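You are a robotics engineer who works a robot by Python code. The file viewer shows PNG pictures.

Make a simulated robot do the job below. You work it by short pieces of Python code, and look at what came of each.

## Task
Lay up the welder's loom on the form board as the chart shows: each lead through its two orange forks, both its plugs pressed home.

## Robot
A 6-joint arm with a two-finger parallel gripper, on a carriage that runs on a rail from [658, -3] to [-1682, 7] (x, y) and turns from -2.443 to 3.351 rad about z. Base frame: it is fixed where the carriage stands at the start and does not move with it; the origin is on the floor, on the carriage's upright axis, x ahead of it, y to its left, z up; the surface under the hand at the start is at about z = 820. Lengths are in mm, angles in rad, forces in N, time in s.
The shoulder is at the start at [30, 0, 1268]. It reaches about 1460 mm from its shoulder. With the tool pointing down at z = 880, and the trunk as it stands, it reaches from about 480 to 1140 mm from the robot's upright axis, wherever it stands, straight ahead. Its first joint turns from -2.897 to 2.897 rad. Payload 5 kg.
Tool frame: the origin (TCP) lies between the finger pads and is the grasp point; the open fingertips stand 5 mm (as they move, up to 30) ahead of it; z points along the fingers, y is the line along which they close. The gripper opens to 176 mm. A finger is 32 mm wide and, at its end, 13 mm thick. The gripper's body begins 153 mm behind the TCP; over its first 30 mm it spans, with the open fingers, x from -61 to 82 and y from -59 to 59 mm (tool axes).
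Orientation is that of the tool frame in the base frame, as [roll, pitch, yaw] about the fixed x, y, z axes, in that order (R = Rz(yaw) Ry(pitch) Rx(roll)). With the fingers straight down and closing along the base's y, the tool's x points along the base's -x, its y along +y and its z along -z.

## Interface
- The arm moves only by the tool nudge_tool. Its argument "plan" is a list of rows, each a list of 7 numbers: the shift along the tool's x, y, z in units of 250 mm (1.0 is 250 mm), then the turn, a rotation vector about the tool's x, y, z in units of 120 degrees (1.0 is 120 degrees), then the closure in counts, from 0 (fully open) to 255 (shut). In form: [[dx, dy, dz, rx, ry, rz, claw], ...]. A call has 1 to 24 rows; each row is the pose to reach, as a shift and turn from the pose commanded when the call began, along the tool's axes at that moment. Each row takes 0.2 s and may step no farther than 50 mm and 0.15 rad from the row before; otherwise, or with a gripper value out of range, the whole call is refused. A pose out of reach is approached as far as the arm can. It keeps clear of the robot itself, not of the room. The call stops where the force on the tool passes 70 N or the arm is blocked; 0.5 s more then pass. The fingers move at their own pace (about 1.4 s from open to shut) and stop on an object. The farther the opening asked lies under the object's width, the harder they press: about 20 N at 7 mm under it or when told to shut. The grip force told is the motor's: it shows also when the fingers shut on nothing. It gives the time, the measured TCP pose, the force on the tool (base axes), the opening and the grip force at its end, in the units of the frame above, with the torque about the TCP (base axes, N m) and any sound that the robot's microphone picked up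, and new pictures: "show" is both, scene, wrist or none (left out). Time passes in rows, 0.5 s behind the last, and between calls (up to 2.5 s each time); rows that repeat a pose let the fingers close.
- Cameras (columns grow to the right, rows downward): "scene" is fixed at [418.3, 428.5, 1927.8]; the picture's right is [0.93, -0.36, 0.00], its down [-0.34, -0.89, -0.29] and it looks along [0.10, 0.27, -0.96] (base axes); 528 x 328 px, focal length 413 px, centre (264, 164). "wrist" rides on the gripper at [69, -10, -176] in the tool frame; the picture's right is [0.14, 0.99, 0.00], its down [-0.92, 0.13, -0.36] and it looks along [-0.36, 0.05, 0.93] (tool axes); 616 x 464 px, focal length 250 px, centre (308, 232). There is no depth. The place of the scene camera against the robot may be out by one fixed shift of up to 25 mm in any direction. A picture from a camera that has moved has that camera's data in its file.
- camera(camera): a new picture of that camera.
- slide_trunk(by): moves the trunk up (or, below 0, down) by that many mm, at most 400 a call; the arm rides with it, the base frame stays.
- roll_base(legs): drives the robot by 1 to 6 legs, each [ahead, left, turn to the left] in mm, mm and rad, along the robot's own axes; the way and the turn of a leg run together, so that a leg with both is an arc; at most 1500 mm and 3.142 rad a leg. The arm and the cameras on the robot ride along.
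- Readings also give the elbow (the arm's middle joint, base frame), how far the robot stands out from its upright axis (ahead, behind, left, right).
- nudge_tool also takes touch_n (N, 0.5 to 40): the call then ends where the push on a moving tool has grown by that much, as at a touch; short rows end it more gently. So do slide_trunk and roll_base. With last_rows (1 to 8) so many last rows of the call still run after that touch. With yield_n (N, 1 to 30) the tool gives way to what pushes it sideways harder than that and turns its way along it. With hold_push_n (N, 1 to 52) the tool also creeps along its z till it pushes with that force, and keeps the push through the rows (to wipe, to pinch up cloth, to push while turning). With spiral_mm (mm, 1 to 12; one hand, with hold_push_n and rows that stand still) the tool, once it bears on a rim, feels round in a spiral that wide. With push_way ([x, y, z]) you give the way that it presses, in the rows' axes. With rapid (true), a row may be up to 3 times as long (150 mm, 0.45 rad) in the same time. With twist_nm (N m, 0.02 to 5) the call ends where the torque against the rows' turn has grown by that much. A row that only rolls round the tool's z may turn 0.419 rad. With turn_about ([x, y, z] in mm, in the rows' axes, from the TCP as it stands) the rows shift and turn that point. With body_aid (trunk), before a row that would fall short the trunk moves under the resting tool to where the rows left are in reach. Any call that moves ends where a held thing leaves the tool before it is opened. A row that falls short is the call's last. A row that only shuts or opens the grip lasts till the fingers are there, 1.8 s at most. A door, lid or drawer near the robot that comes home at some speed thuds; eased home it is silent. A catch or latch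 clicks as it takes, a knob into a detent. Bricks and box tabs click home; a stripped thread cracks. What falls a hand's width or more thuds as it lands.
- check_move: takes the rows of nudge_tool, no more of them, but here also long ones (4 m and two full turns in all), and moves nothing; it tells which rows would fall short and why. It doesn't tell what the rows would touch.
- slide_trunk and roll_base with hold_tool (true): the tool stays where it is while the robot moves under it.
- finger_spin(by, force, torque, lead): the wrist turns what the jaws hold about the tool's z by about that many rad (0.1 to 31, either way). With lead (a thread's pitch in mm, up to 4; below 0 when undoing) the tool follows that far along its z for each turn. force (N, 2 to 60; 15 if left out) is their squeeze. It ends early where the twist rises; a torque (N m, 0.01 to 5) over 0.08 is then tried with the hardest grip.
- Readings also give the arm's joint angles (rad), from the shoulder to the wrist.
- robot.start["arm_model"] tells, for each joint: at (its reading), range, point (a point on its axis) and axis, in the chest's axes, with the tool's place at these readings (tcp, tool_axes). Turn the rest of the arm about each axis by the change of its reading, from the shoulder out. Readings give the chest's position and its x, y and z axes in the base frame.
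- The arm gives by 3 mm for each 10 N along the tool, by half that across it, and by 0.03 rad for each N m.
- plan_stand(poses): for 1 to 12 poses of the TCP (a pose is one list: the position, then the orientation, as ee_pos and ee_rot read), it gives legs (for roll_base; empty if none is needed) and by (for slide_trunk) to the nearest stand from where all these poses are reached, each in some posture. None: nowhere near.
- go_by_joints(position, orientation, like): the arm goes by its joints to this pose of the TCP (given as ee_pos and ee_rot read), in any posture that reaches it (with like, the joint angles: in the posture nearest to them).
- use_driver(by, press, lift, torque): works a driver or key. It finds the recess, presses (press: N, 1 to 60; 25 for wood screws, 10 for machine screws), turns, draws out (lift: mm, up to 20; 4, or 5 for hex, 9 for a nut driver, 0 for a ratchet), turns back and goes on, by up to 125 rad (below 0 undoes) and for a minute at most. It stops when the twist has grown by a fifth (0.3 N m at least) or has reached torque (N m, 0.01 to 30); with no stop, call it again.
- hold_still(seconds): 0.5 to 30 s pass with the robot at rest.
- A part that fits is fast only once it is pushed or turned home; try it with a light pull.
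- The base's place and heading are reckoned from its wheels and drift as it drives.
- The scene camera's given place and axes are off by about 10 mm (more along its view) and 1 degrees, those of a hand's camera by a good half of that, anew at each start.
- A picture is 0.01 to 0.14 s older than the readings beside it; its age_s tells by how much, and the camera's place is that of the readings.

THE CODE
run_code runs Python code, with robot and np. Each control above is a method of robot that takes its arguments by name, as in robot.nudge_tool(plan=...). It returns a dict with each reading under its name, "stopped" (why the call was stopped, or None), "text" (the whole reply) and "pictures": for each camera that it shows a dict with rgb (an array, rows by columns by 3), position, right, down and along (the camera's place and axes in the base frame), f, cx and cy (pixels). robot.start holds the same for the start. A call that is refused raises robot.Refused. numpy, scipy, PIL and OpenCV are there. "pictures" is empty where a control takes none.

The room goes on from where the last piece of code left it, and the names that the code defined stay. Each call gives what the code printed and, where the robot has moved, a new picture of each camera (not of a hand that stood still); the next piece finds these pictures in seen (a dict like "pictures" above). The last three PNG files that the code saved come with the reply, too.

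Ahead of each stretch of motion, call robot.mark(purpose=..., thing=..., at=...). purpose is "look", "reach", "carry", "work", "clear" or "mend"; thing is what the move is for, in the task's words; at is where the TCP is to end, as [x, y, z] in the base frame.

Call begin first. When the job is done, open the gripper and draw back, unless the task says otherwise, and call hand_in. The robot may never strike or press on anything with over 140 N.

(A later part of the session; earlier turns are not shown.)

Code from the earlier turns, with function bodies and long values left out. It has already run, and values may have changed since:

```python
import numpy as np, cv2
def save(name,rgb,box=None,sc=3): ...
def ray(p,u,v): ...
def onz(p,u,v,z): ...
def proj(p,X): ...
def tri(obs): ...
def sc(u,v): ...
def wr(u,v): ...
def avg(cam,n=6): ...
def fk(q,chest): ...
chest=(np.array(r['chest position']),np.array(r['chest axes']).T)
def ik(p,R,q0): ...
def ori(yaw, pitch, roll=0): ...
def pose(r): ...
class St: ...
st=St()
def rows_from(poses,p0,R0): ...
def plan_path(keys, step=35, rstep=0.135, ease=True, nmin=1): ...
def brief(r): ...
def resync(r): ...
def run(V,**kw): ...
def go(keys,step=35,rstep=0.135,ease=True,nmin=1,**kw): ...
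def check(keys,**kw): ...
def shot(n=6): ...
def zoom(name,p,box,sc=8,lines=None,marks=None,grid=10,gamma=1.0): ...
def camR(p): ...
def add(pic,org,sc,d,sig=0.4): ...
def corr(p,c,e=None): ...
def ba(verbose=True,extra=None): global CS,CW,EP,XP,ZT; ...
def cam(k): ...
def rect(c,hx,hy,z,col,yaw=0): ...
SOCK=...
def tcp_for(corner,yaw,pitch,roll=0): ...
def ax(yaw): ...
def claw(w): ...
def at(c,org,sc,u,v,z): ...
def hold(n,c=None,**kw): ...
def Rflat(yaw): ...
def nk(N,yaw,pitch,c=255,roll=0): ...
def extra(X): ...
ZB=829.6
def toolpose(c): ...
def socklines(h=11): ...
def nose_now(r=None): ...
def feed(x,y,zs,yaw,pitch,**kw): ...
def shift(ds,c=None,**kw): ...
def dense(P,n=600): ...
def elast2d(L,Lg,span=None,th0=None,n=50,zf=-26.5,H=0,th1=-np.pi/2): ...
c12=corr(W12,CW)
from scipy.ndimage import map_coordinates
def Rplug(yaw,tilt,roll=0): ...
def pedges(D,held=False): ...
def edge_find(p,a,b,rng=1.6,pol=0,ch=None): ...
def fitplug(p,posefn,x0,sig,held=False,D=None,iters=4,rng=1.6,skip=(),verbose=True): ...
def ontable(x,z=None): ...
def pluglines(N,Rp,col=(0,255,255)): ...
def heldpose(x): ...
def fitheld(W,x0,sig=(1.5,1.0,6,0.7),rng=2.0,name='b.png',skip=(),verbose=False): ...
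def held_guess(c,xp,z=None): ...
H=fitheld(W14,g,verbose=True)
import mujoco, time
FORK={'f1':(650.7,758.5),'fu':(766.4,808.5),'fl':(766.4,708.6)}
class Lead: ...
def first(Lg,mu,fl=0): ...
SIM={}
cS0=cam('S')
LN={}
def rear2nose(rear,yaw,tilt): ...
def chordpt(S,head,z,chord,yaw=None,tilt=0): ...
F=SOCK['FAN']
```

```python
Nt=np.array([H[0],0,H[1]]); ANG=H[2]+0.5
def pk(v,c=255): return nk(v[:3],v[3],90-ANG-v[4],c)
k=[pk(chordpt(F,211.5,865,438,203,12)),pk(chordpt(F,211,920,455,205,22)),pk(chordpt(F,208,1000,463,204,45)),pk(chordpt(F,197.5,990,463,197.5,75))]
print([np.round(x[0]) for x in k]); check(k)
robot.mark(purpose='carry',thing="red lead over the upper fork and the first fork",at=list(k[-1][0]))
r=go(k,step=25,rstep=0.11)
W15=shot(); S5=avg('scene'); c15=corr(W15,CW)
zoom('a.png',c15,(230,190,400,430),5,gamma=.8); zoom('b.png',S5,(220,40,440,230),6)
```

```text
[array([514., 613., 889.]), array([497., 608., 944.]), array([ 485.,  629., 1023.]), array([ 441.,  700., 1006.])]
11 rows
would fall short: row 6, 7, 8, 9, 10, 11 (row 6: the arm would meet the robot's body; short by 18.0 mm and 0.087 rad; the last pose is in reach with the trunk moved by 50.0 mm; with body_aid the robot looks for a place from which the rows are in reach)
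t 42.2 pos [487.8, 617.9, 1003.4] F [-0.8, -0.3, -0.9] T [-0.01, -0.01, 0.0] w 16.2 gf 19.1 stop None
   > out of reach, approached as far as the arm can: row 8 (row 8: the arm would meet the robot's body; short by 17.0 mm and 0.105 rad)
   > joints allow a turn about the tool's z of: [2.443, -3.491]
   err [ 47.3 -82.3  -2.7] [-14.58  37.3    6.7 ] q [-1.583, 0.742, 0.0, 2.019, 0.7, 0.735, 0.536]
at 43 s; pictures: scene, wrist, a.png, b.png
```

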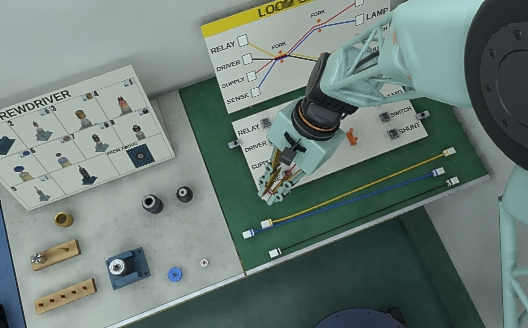

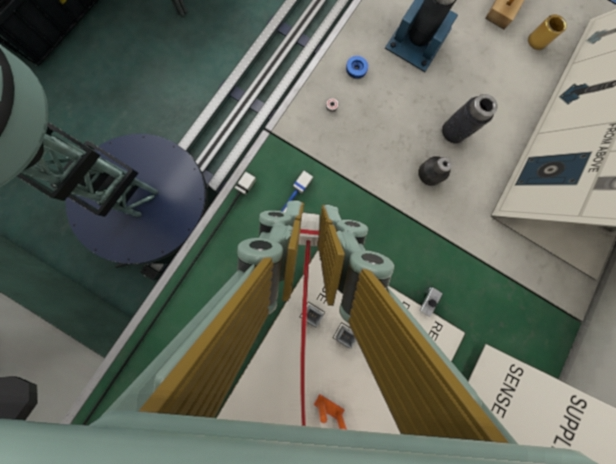

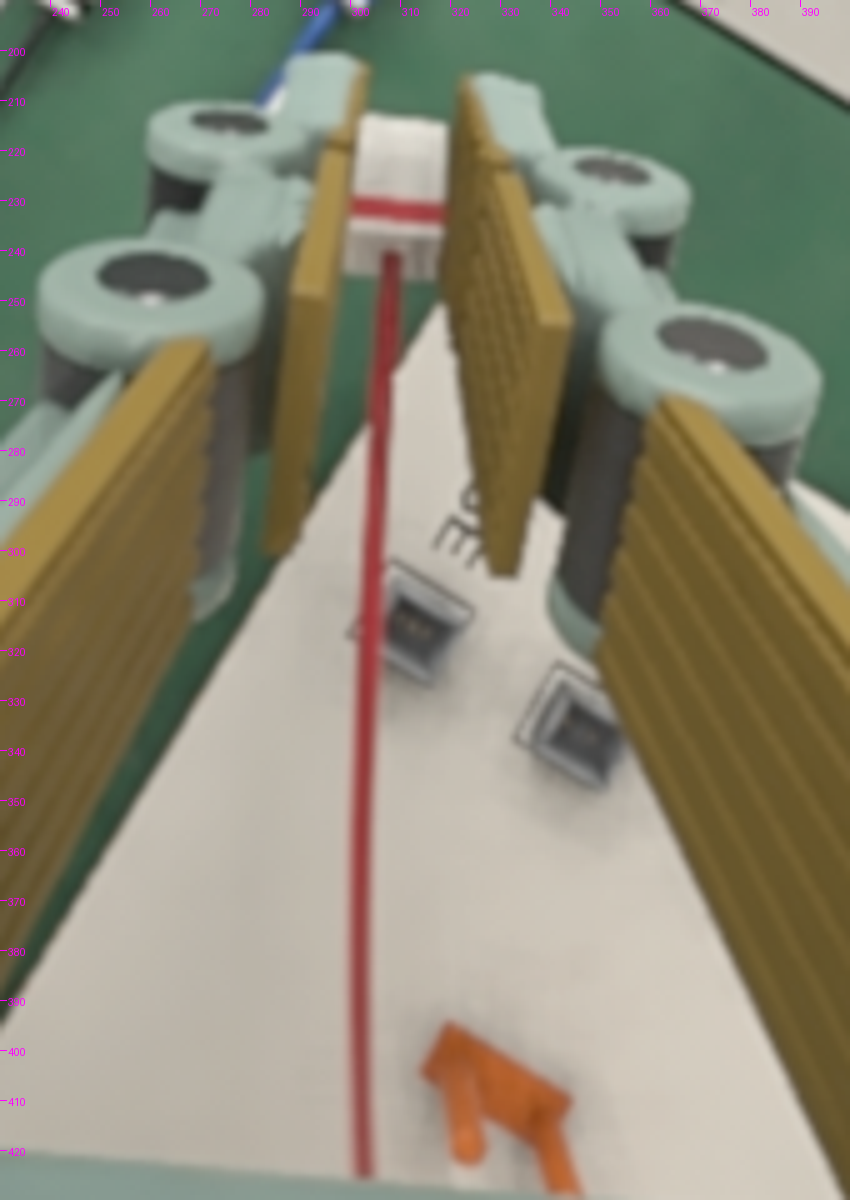

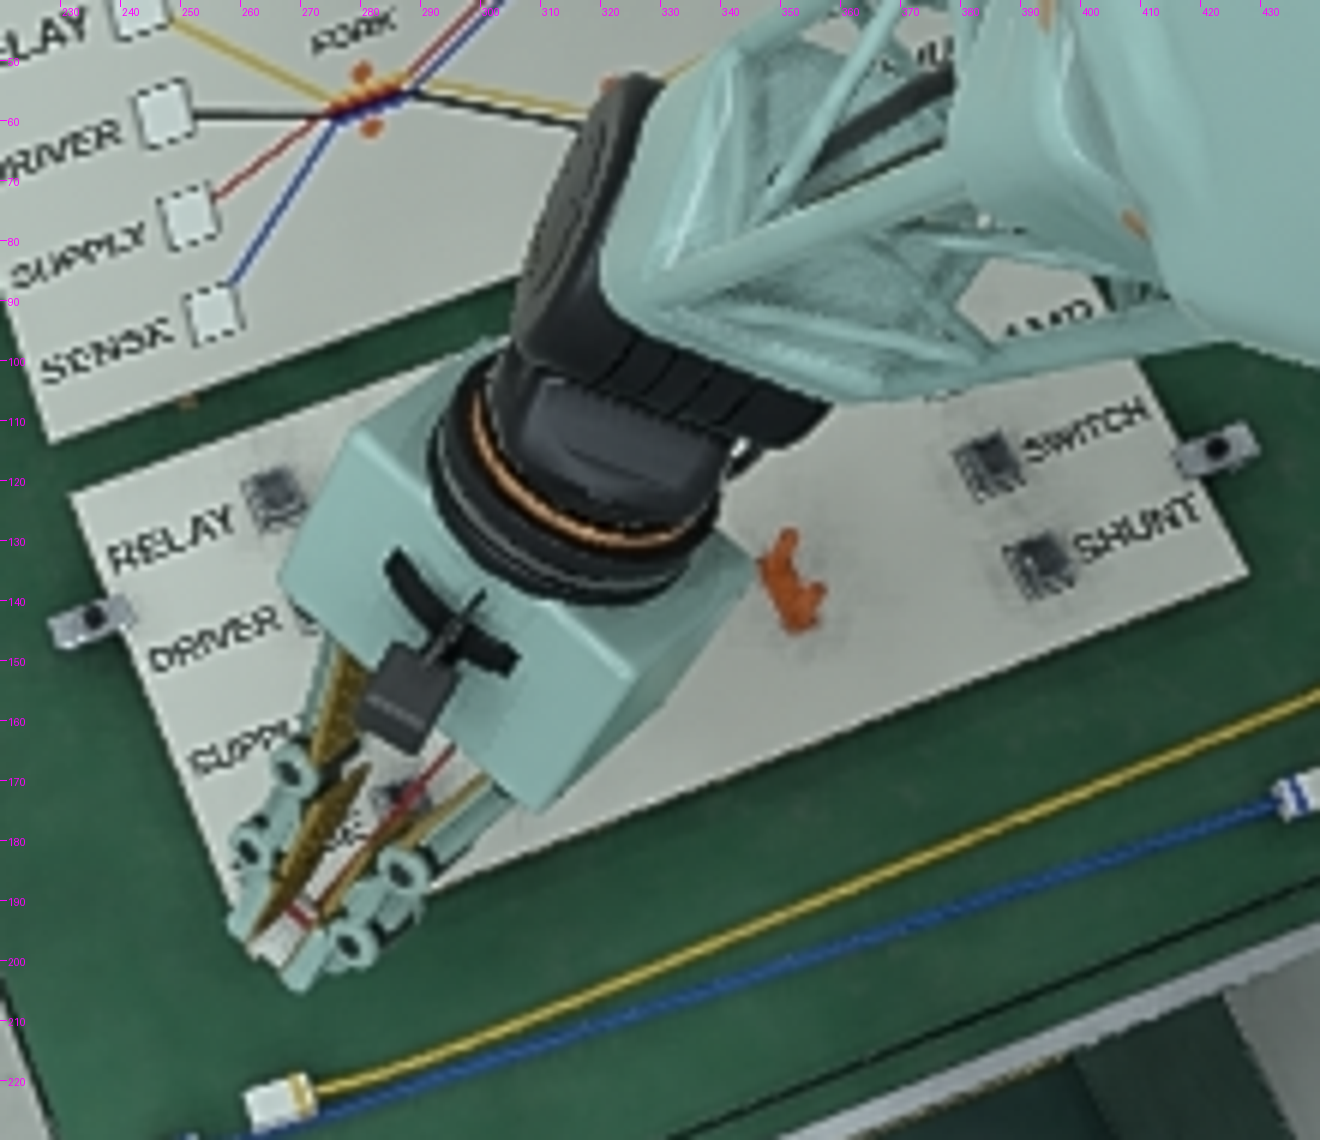

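```python
resync(r); print(st.p,st.yaw,st.pitch,st.roll); print(r['text'])
print(robot.check_move(plan=[[0,0,0,0,0,0,255]])['text'])
def chk1(kk):
    t=robot.check_move(plan=rows_from([(kk[0],ori(kk[1],kk[2]),255)],st.p,st.R))['text']; q,e=ik(kk[0],ori(kk[1],kk[2]),st.last['joint angles']); print(np.round(kk[0]),kk[1],round(kk[2]),q.round(2),fk(q,chest)[2][3].round(),t[:230])
for z,tl in((990,75),(990,45),(990,20),(960,75),(930,75),(870,75),(870,90)): chk1(pk(chordpt(F,197.5,z,463,197.5,tl)))
for n_ in('SENSE','SUPPLY','RELAY'): chk1(pk([*SOCK[n_],831,180,90]))
```

```text
[ 487.8  617.9 1003.4] 204.4419586219815 28.64788975654116 0.2631396674607645
time_s: 42.2
ee_pos: [487.8, 617.9, 1003.4]
ee_rot: [-3.137, -0.5, -2.715]
force: [-0.8, -0.3, -0.9]
wrist_torque: [-0.01, -0.01, 0.0]
width: 16.2
grip_force: 19.1
joint angles: [-1.583, 0.742, 0.0, 2.019, 0.7, 0.735, 0.536]
elbow: [635.4, 470.3, 1714.2]
out of reach, approached as far as the arm can: row 8 (row 8: the arm would meet the robot's body; short by 17.0 mm and 0.105 rad)
joints allow a turn about the tool's z of: [2.443, -3.491]
trunk travel left (down, up): [-235.0, 115.0]
robot x, y, heading: [599.1, -5.1, -0.015]
stands out: [285.0, 2517.0, 760.0, 247.0]
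chest position: [603.0, -1.2, 1268.0]
chest axes: [[1.0, -0.01, 0.0], [0.01, 1.0, -0.0001], [0.0, 0.0001, 1.0]]
every row is in reach
[ 441.  700. 1006.] 197.5 -11 [-1.94  0.72  0.    1.92 -0.39  0.54  1.96] [ 471.  433. 1724.] would fall short: row 1 (row 1: the arm would meet the robot's body; short by 95.0 mm and 0.698 rad; the last pose is in reach with the trunk moved by 50.0 mm; with body_aid the robot looks for a place from which the rows are in r
[ 451.  703. 1013.] 197.5 19 [-1.69  0.74  0.    1.89  0.54  0.65  0.92] [ 582.  467. 1716.] would fall short: row 1 (row 1: the arm would meet the robot's body; short by 92.0 mm and 0.209 rad; the last pose is in reach with the trunk moved by 50.0 mm; with body_aid the robot looks for a place from which the rows are in r
[ 461.  707. 1014.] 197.5 44 [-1.52  0.87  0.    1.8   0.87  1.01  0.53] [ 665.  521. 1653.] every row is in reach
[433. 698. 976.] 197.5 -11 [-1.95  0.76  0.    1.92 -0.42  0.51  2.01] [ 460.  447. 1705.] would fall short: row 1 (row 1: the arm would meet the robot's body; short by 100.0 mm and 0.698 rad; the last pose is in reach with the trunk moved by 50.0 mm; with body_aid the robot looks for a place from which the rows are in 
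[428. 696. 946.] 197.5 -11 [-1.96  0.8   0.    1.92 -0.45  0.47  2.05] [ 450.  462. 1685.] would fall short: row 1 (row 1: the arm would meet the robot's body; short by 114.0 mm and 0.698 rad; another posture of the arm reaches the last pose; with body_aid the robot looks for a place from which the rows are in reach)
[423. 695. 886.] 197.5 -11 [-1.97  0.89  0.    1.92 -0.53  0.4   2.14] [ 434.  492. 1642.] would fall short: row 1 (row 1: the arm would meet the robot's body; short by 154.0 mm and 0.698 rad; another posture of the arm reaches the last pose; with body_aid the robot looks for a place from which the rows are in reach)
[419. 694. 881.] 197.5 -26 [-2.08  0.94  0.    1.88  2.26 -0.6  -0.57] [ 369.  483. 1612.] would fall short: row 1 (row 1: the arm would meet the robot's body; short by 159.0 mm and 0.977 rad; another posture of the arm reaches the last pose; with body_aid the robot looks for a place from which the rows are in reach)
[539. 677. 870.] 180 -26 [-1.92  0.95  0.    1.93  2.31 -0.6  -0.46] [ 448.  520. 1610.] would fall short: row 1 (row 1: the arm would meet the robot's body; short by 155.0 mm and 1.047 rad; another posture of the arm reaches the last pose; with body_aid the robot looks for a place from which the rows are in reach)
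[539. 732. 870.] 180 -26 [-1.9   0.98  0.    1.8  -0.76  0.66  2.56] [ 457.  534. 1592.] would fall short: row 1 (row 1: the arm would meet the robot's body; short by 181.0 mm and 1.03 rad; another posture of the arm reaches the last pose; with body_aid the robot looks for a place from which the rows are in reach)
[539. 840. 870.] 180 -26 [-1.86  1.06  0.    1.52 -0.64  0.8   2.36] [ 471.  565. 1544.] would fall short: row 1 (row 1: the arm would meet the robot's body; short by 260.0 mm and 1.03 rad; another posture of the arm reaches the last pose; with body_aid the robot looks for a place from which the rows are in reach)
at 43 s; pictures: scene, wrist
```

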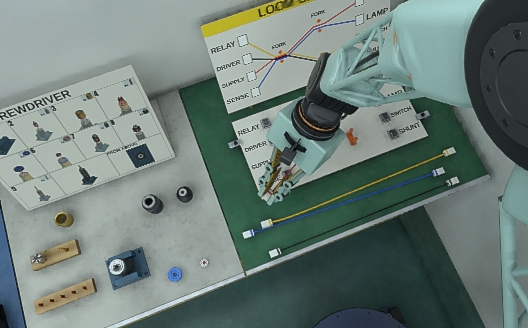

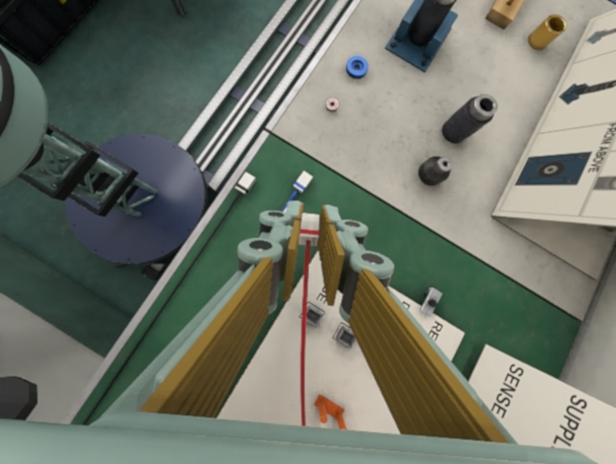

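```python
robot.mark(purpose='mend',thing="trunk higher so that the red lead can be carried on",at=list(st.p))
r=robot.slide_trunk(by=90,hold_tool=True); brief(r); st.last=r; resync(r); print(r['joint angles'],r['elbow'])
chest=(np.array(r['chest position']),np.array(r['chest axes']).T)
def ok(V):
    V=V[np.unique(np.linspace(0,len(V)-1,min(24,len(V))).round().astype(int))]
    t=robot.check_move(plan=rows_from([(v[:3],ori(v[3],v[4],v[6]),v[5]) for v in V],st.p,st.R))['text']
    if 'every row is in reach' not in t: print(t); return False
    return True
def go(keys,step=35,rstep=0.135,ease=True,nmin=1,**kw):
    V=plan_path(keys,step,rstep,ease,nmin)
    if not ok(V): raise RuntimeError('not in reach')
    return run(V,**kw)
k=[pk(chordpt(F,203.5,995,462,201,58)),pk(chordpt(F,197.5,985,462,197.5,75))]
print(ok(plan_path(k)), ok(plan_path(k+[pk(chordpt(F,197.5,870,463,197.5,75)),pk([*SOCK['SUPPLY'],850,180,90]),pk([*SOCK['SENSE'],831,180,90]),pk([*SOCK['RELAY'],831,180,90])])))
```

```text
t 44.7 pos [488.8, 618.3, 1003.3] F [-0.7, 0.4, -0.1] T [0.0, -0.02, -0.03] w 16.2 gf 19.9 stop None
[-1.583, 0.874, 0.0, 2.016, 0.808, 0.641, 0.398] [631.0, 525.5, 1741.2]
True True
at 45 s; pictures: scene, wrist
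```

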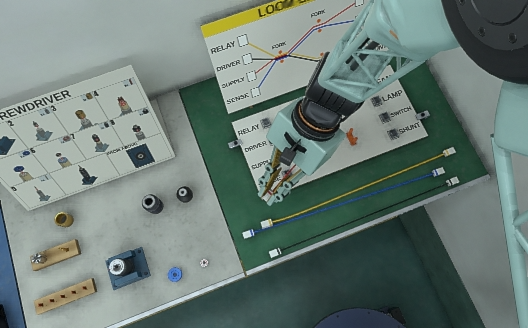

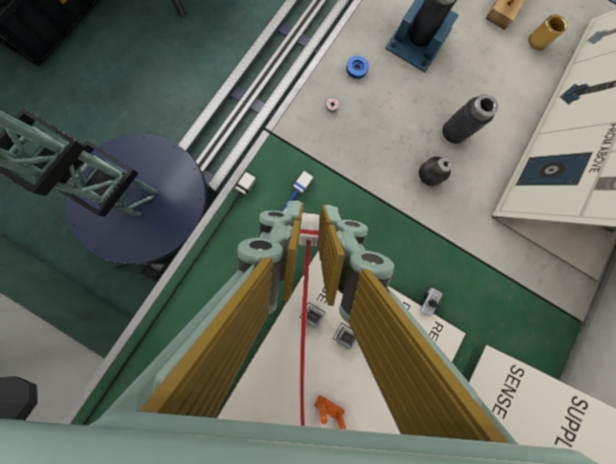

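```python
robot.mark(purpose='carry',thing="red lead over the upper fork and the first fork",at=list(k[-1][0]))
r=go(k,step=25,rstep=0.11)
W16=shot(); S6=avg('scene'); c16=corr(W16,CW)
zoom('a.png',c16,(230,190,400,430),5,gamma=.8); zoom('b.png',S6,(220,40,440,230),6)
```

```text
t 46.7 pos [439.5, 700.5, 1003.0] F [0.3, 0.2, 0.1] T [0.0, 0.03, 0.02] w 16.2 gf 20.0 stop None
   > joints allow a turn about the tool's z of: [0.873, -5.061]
   err [-0.6  0.4  1.9] [ 0.11 -0.05 -0.09] q [-1.943, 0.853, 0.0, 1.922, -0.504, 0.426, 2.094]
at 47 s; pictures: scene, wrist, a.png, b.png
```

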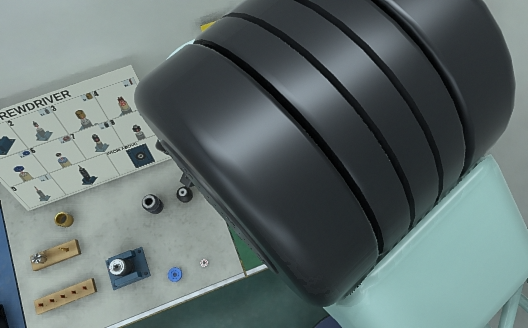

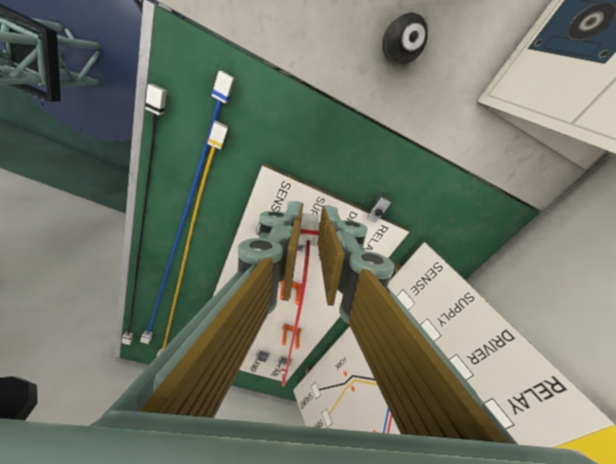

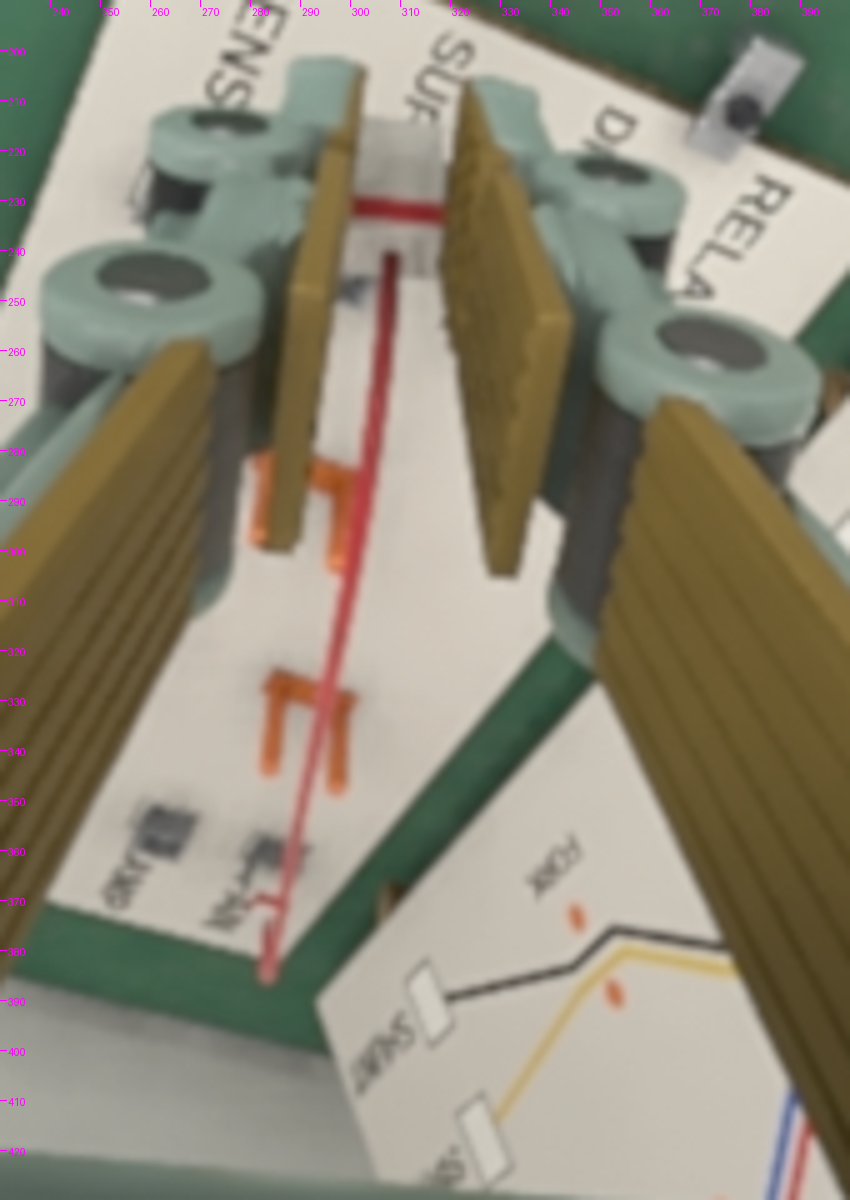

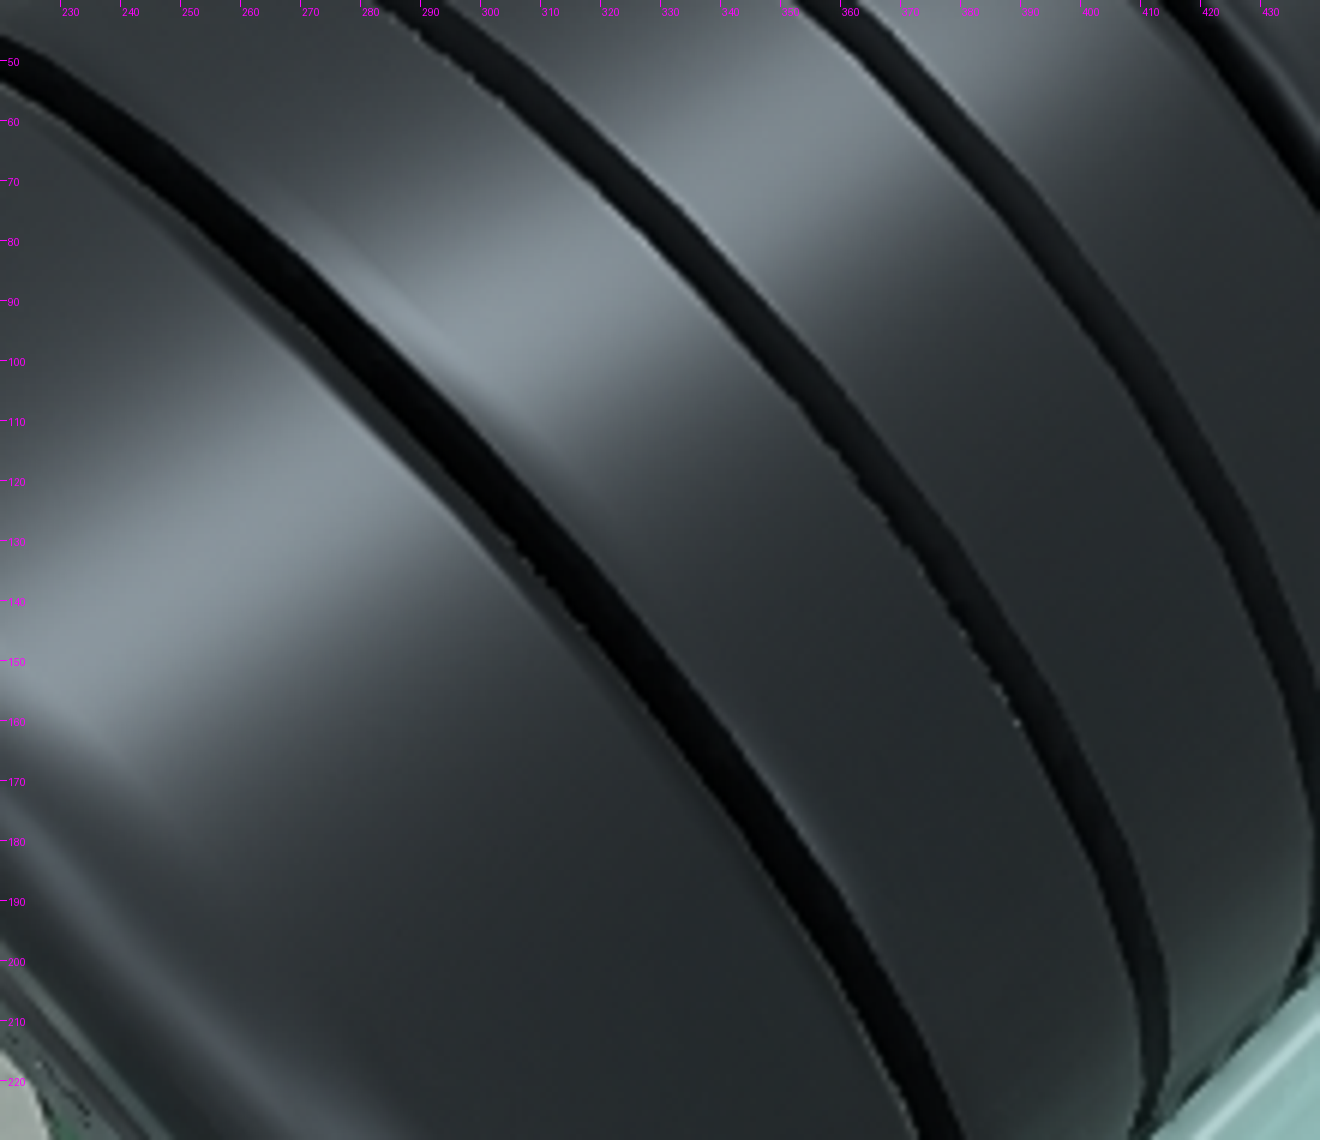

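```python
def curve_lines(P,col): return [(a,b,col) for a,b in zip(P[:-1],P[1:])]
def forklines(col=(0,255,0)):
    return [(np.array([x,y+d,ZB]),np.array([x,y+d,873.]),col) for x,y in FORK.values() for d in(-14,14)]
L_=forklines()
def plugstate():
    p,R=pose(st.last); N=p+R@Nt; return np.r_[N,st.yaw,90-ANG-st.pitch]
for Lg,col in((60,(255,255,0)),(80,(0,255,255)),(100,(0,0,255))):
    A=Lead(L=494,Lg=Lg,mu=.8); A.lay([1030,643,ZB-6],7.8,3.8)
    A.move(0,[[1025,645,870,7.8,4],[985,690,960,6,25],[925,780,1000,2,58],[888,836,930,0,86],[882,839,868,0,90],[881.6,839.3,831,0,90]]); A.grabB()
    A.move(1,[chordpt(F,211.5,865,438,203,12),chordpt(F,211,920,455,205,22),chordpt(F,208,1000,463,204,45),plugstate()]); A.rep(Lg); SIM[Lg]=(A,A.state()); L_+=curve_lines(A.pts(),col)
zoom('a.png',c16,(255,290,335,400),11,L_,gamma=.8)
zoom('b.png',c16,(255,290,335,400),11,gamma=.8)
```

```text
60 x766 [[788.0, 867.0]] x651 [[758.0, 882.0]] peakR [844. 822. 881.] peakL [480. 713. 996.]
80 x766 [[797.0, 890.0]] x651 [[758.0, 906.0]] peakR [675. 766. 897.] peakL [ 490.  714. 1003.]
100 x766 [[797.0, 927.0]] x651 [[758.0, 955.0]] peakR [687. 770. 942.] peakL [ 510.  720. 1013.]
at 47 s; pictures: a.png, b.png
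```

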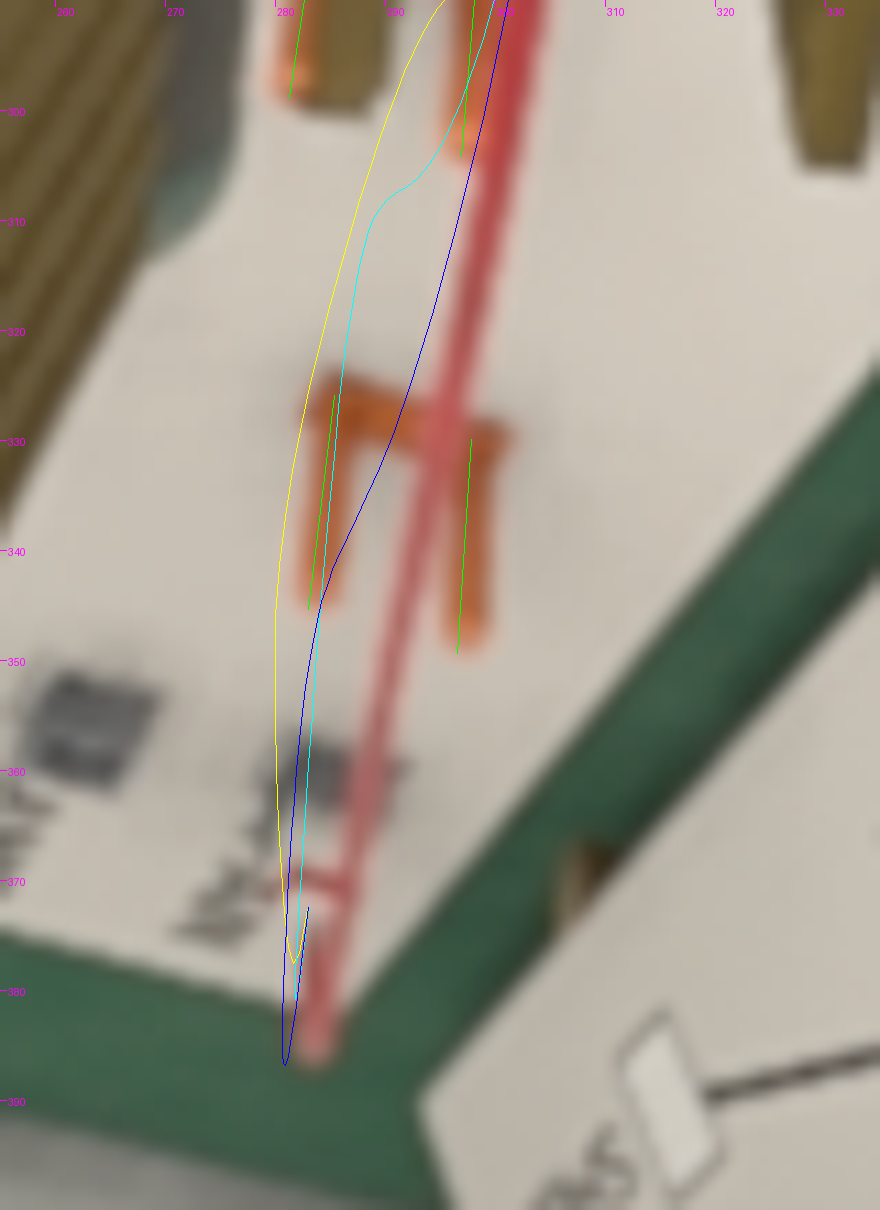

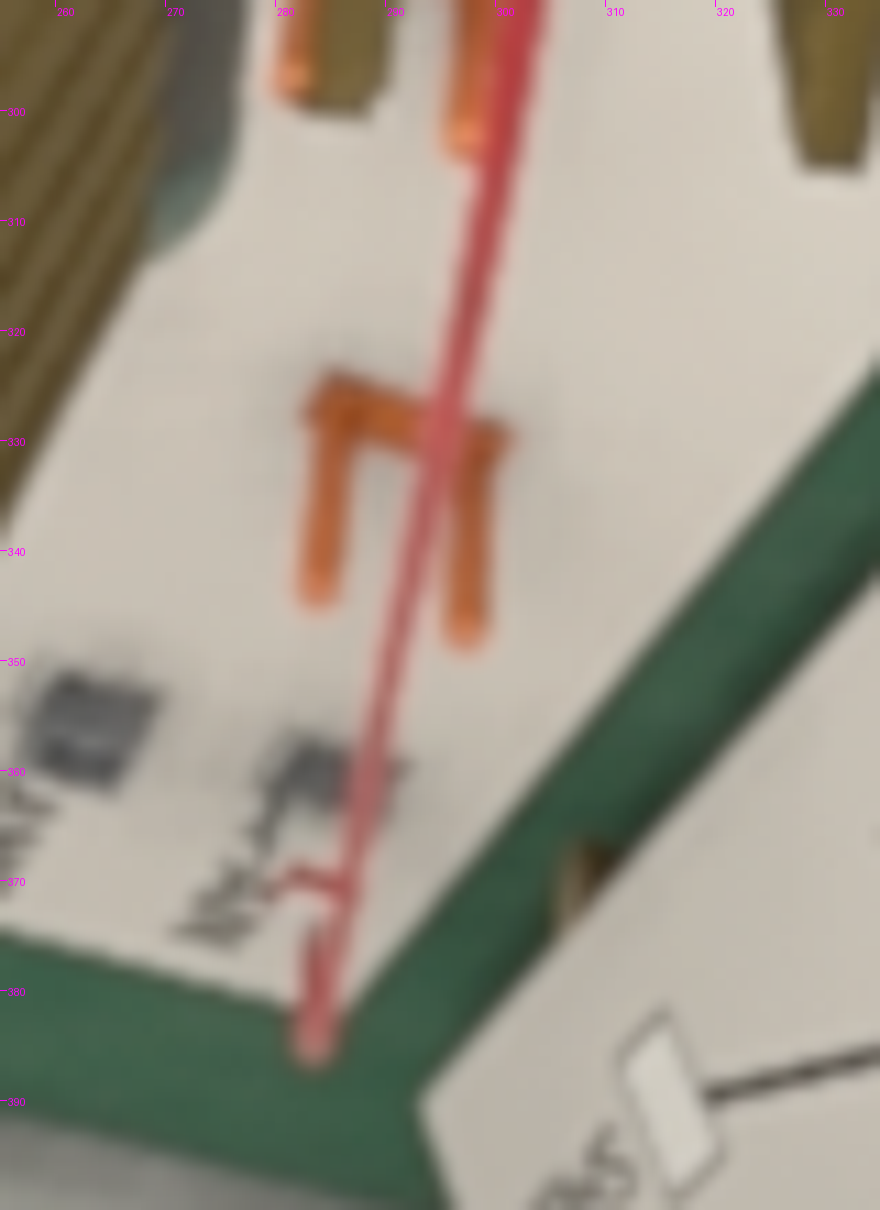

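```python
import os; print(os.cpu_count())
A,s0=SIM[100]
def trial(name,stages,A=A,s0=s0):
    A.restore(s0); print(name)
    for ks in stages: A.move(1,ks,settle=0.7); A.rep('   ')
SU=SOCK['SUPPLY']; fin=[[*SU,848,180,90],[*SU,831,180,90]]
low=[chordpt(F,197,930,472,197,45),chordpt(F,197,870,480,197,15),chordpt(F,197.5,838,484,197.5,0)]
t0=time.time()
trial('straight',[low,[[450,705,845,195,10]],[[510,720,850,188,55]],fin])
trial('wrap -y',[low,[[450,650,845,205,10]],[[520,690,850,195,55]],fin])
trial('turn first',[low,[[450,703,850,195,60]],[[500,715,850,188,90]],fin])
print(time.time()-t0)
```

```text
2
straight
    x766 [[804.0, 875.0]] x651 [[766.0, 851.0]] peakR [828. 824. 886.] peakL [656. 768. 851.]
    x766 [[828.0, 906.0]] x651 [[766.0, 835.0]] peakR [821. 838. 925.] peakL [703. 796. 854.]
    x766 [[883.0, 875.0]] x651 [[764.0, 854.0]] peakR [830. 872. 908.] peakL [570. 729. 892.]
    x766 [[913.0, 889.0]] x651 [[883.0, 875.0]] peakR [834. 882. 907.] peakL [585. 792. 906.]
wrap -y
    x766 [[804.0, 875.0]] x651 [[766.0, 851.0]] peakR [828. 824. 886.] peakL [656. 768. 851.]
    x766 [[818.0, 894.0]] x651 [[766.0, 835.0]] peakR [823. 830. 911.] peakL [497. 674. 851.]
    x766 [[883.0, 875.0]] x651 [[763.0, 853.0]] peakR [839. 866. 906.] peakL [578. 710. 892.]
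    x766 [[913.0, 891.0]] x651 [[883.0, 878.0]] peakR [834. 881. 908.] peakL [585. 792. 907.]
turn first
    x766 [[804.0, 875.0]] x651 [[766.0, 851.0]] peakR [828. 824. 886.] peakL [656. 768. 851.]
    x766 [[809.0, 884.0]] x651 [[766.0, 841.0]] peakR [832. 828. 906.] peakL [506. 718. 896.]
    x766 [[860.0, 918.0]] x651 [[836.0, 913.0]] peakR [803. 858. 921.] peakL [549. 765. 936.]
    x766 [[909.0, 909.0]] x651 [[882.0, 900.0]] peakR [816. 890. 917.] peakL [593. 810. 915.]
18.485169172286987
at 47 s; pictures: none, as the robot has not moved
```

```python
def onx(p,u,v,x):
    d=ray(p,u,v); return p['position']+d*(x-p['position'][0])/d[0]
Wc=dense(np.array([(517,0),(487,200),(440,430),(400,620),(372,770),(340,920),(318,1050)])/11+[255,290],12)
for u,v in Wc: print(onx(c16,u,v,766.4)[1:].round(),onx(c16,u,v,650.7)[1:].round())
```

```text
[826. 715.] [780. 838.]
[825. 744.] [779. 859.]
[822. 771.] [777. 878.]
[820. 796.] [775. 896.]
[817. 819.] [773. 913.]
[815. 840.] [772. 928.]
[812. 860.] [770. 943.]
[810. 879.] [769. 957.]
[809. 897.] [767. 969.]
[807. 913.] [766. 981.]
[805. 929.] [765. 992.]
[804. 943.] [ 764. 1003.]
at 47 s; pictures: none, as the robot has not moved
```

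```python
hd=198.1
k=[pk(chordpt(F,hd,930,469,hd,45)),pk(chordpt(F,hd,875,475,hd,22)),pk(chordpt(F,hd,840,478,hd,12))]
robot.mark(purpose='work',thing="lay the red lead into its two forks",at=list(k[-1][0]))
r=go(k,step=22,rstep=0.11)
r=shift([list(ax(hd)*d) for d in np.arange(1.5,12.1,1.5)],touch_n=2.5)
N=pose(r)[0]+pose(r)[1]@Nt; rear=N-28*Rplug(hd,12)[:,0]; print('chord',np.linalg.norm(rear-[*F,859]))
S7=avg('scene'); zoom('b.png',S7,(220,40,440,230),6)
```

```text
t 49.6 pos [433.1, 692.1, 863.2] F [0.6, 0.0, -0.4] T [0.02, 0.0, -0.05] w 16.2 gf 19.5 stop None
   > joints allow a turn about the tool's z of: [2.618, -3.142]
   err [-0.2 -0.7 -0.5] [ 0.17  0.11 -0.04] q [-1.52, 1.25, 0.0, 1.672, 1.054, 0.997, 0.239]
t 51.6 pos [422.4, 688.9, 863.9] F [2.0, 0.1, 0.0] T [0.03, -0.07, -0.02] w 16.2 gf 19.1 stop None
   > joints allow a turn about the tool's z of: [2.793, -3.142]
   err [ 0.5 -0.1  0.2] [ 0.09 -0.21  0.13] q [-1.534, 1.246, 0.0, 1.682, 1.066, 0.986, 0.237]
   nose [390.8 678.5 834.2]
chord 489.4460358836543
at 52 s; pictures: scene, wrist, b.png
```

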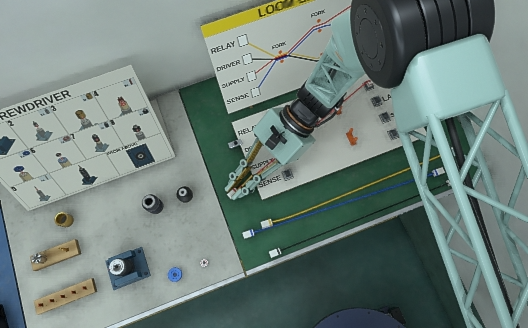

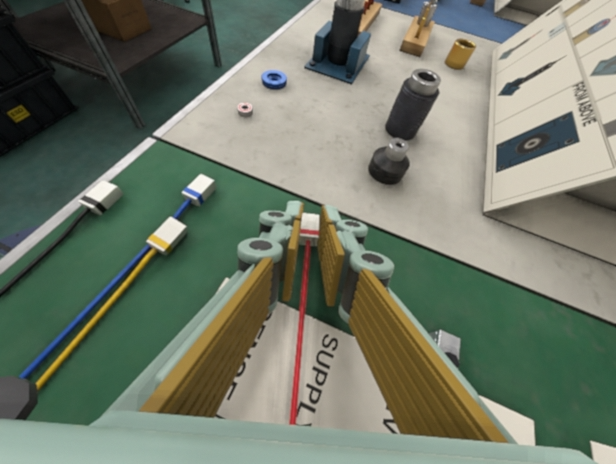

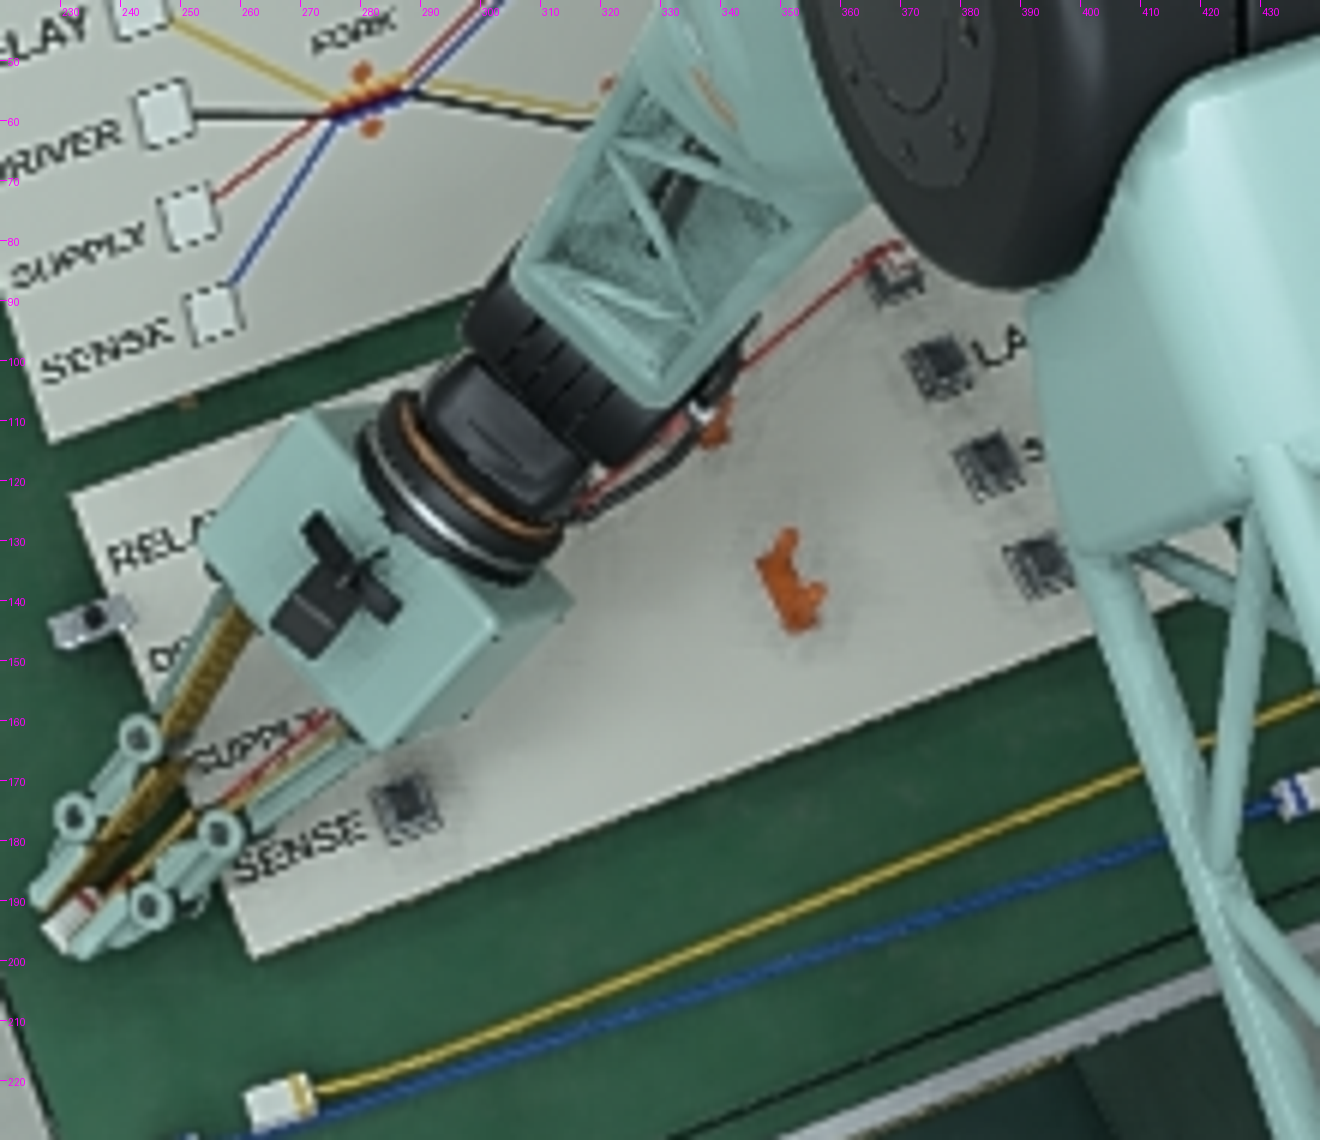

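```python
def wire_on_plane(p,A_,B_,srange,col='r',zr=(825,960)):
    # height of the lead along the vertical plane A_->B_, from colour
    A_=np.array(A_,float);d=np.array(B_,float)-A_;d/=np.linalg.norm(d); im=p['rgb'].astype(float); out=[]
    sc={'r':im[...,0]-(im[...,1]+im[...,2])/2,'b':im[...,2]-im[...,0],'y':(im[...,0]+im[...,1])/2-im[...,2],'k':-im.mean(2)}[col]
    zs=np.arange(*zr,0.5)
    for s_ in srange:
        uv=np.array([proj(p,[*(A_+d*s_),z]) for z in zs]); v=map_coordinates(sc,[uv[:,1]-.5,uv[:,0]-.5],order=3); j=v.argmax(); out.append((s_,float(zs[j]),int(v[j])))
    return out
cS=corr(S7,CS); print(wire_on_plane(cS,F,np.array(F)+ax(hd)[:2],range(10,121,10)))
robot.mark(purpose='carry',thing="red lead's left plug to SUPPLY",at=list(pk([*SU,850,180,90])[0]))
r=go([(st.p-25*ax(hd)+[0,0,2],st.yaw,st.pitch,255)],step=12)
S8=avg('scene'); zoom('b.png',S8,(280,60,400,160),10)
cS=corr(S8,CS); print(wire_on_plane(cS,F,np.array(F)+ax(hd)[:2],range(10,121,10)))
```

```text
[(10, 870.5, 28), (20, 876.0, 38), (30, 877.5, 41), (40, 882.5, 36), (50, 876.5, 27), (60, 875.5, 26), (70, 872.5, 23), (80, 874.5, 30), (90, 870.5, 36), (100, 873.0, 28), (110, 825.0, 33), (120, 825.0, 17)]
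t 52.7 pos [445.8, 697.1, 867.0] F [-0.5, 0.1, 0.8] T [0.01, 0.02, 0.04] w 16.2 gf 18.8 stop None
   > joints allow a turn about the tool's z of: [2.618, -3.142]
   err [0.1 0.3 1.3] [ 0.02 -0.24  0.17] q [-1.504, 1.248, 0.0, 1.66, 1.028, 1.005, 0.257]
[(10, 878.0, 26), (20, 890.0, 30), (30, 899.5, 35), (40, 908.5, 28), (50, 912.5, 24), (60, 919.5, 16), (70, 920.5, 0), (80, 885.0, -2), (90, 886.5, -4), (100, 825.0, 4), (110, 836.0, 29), (120, 845.0, 55)]
at 53 s; pictures: scene, wrist, b.png
```

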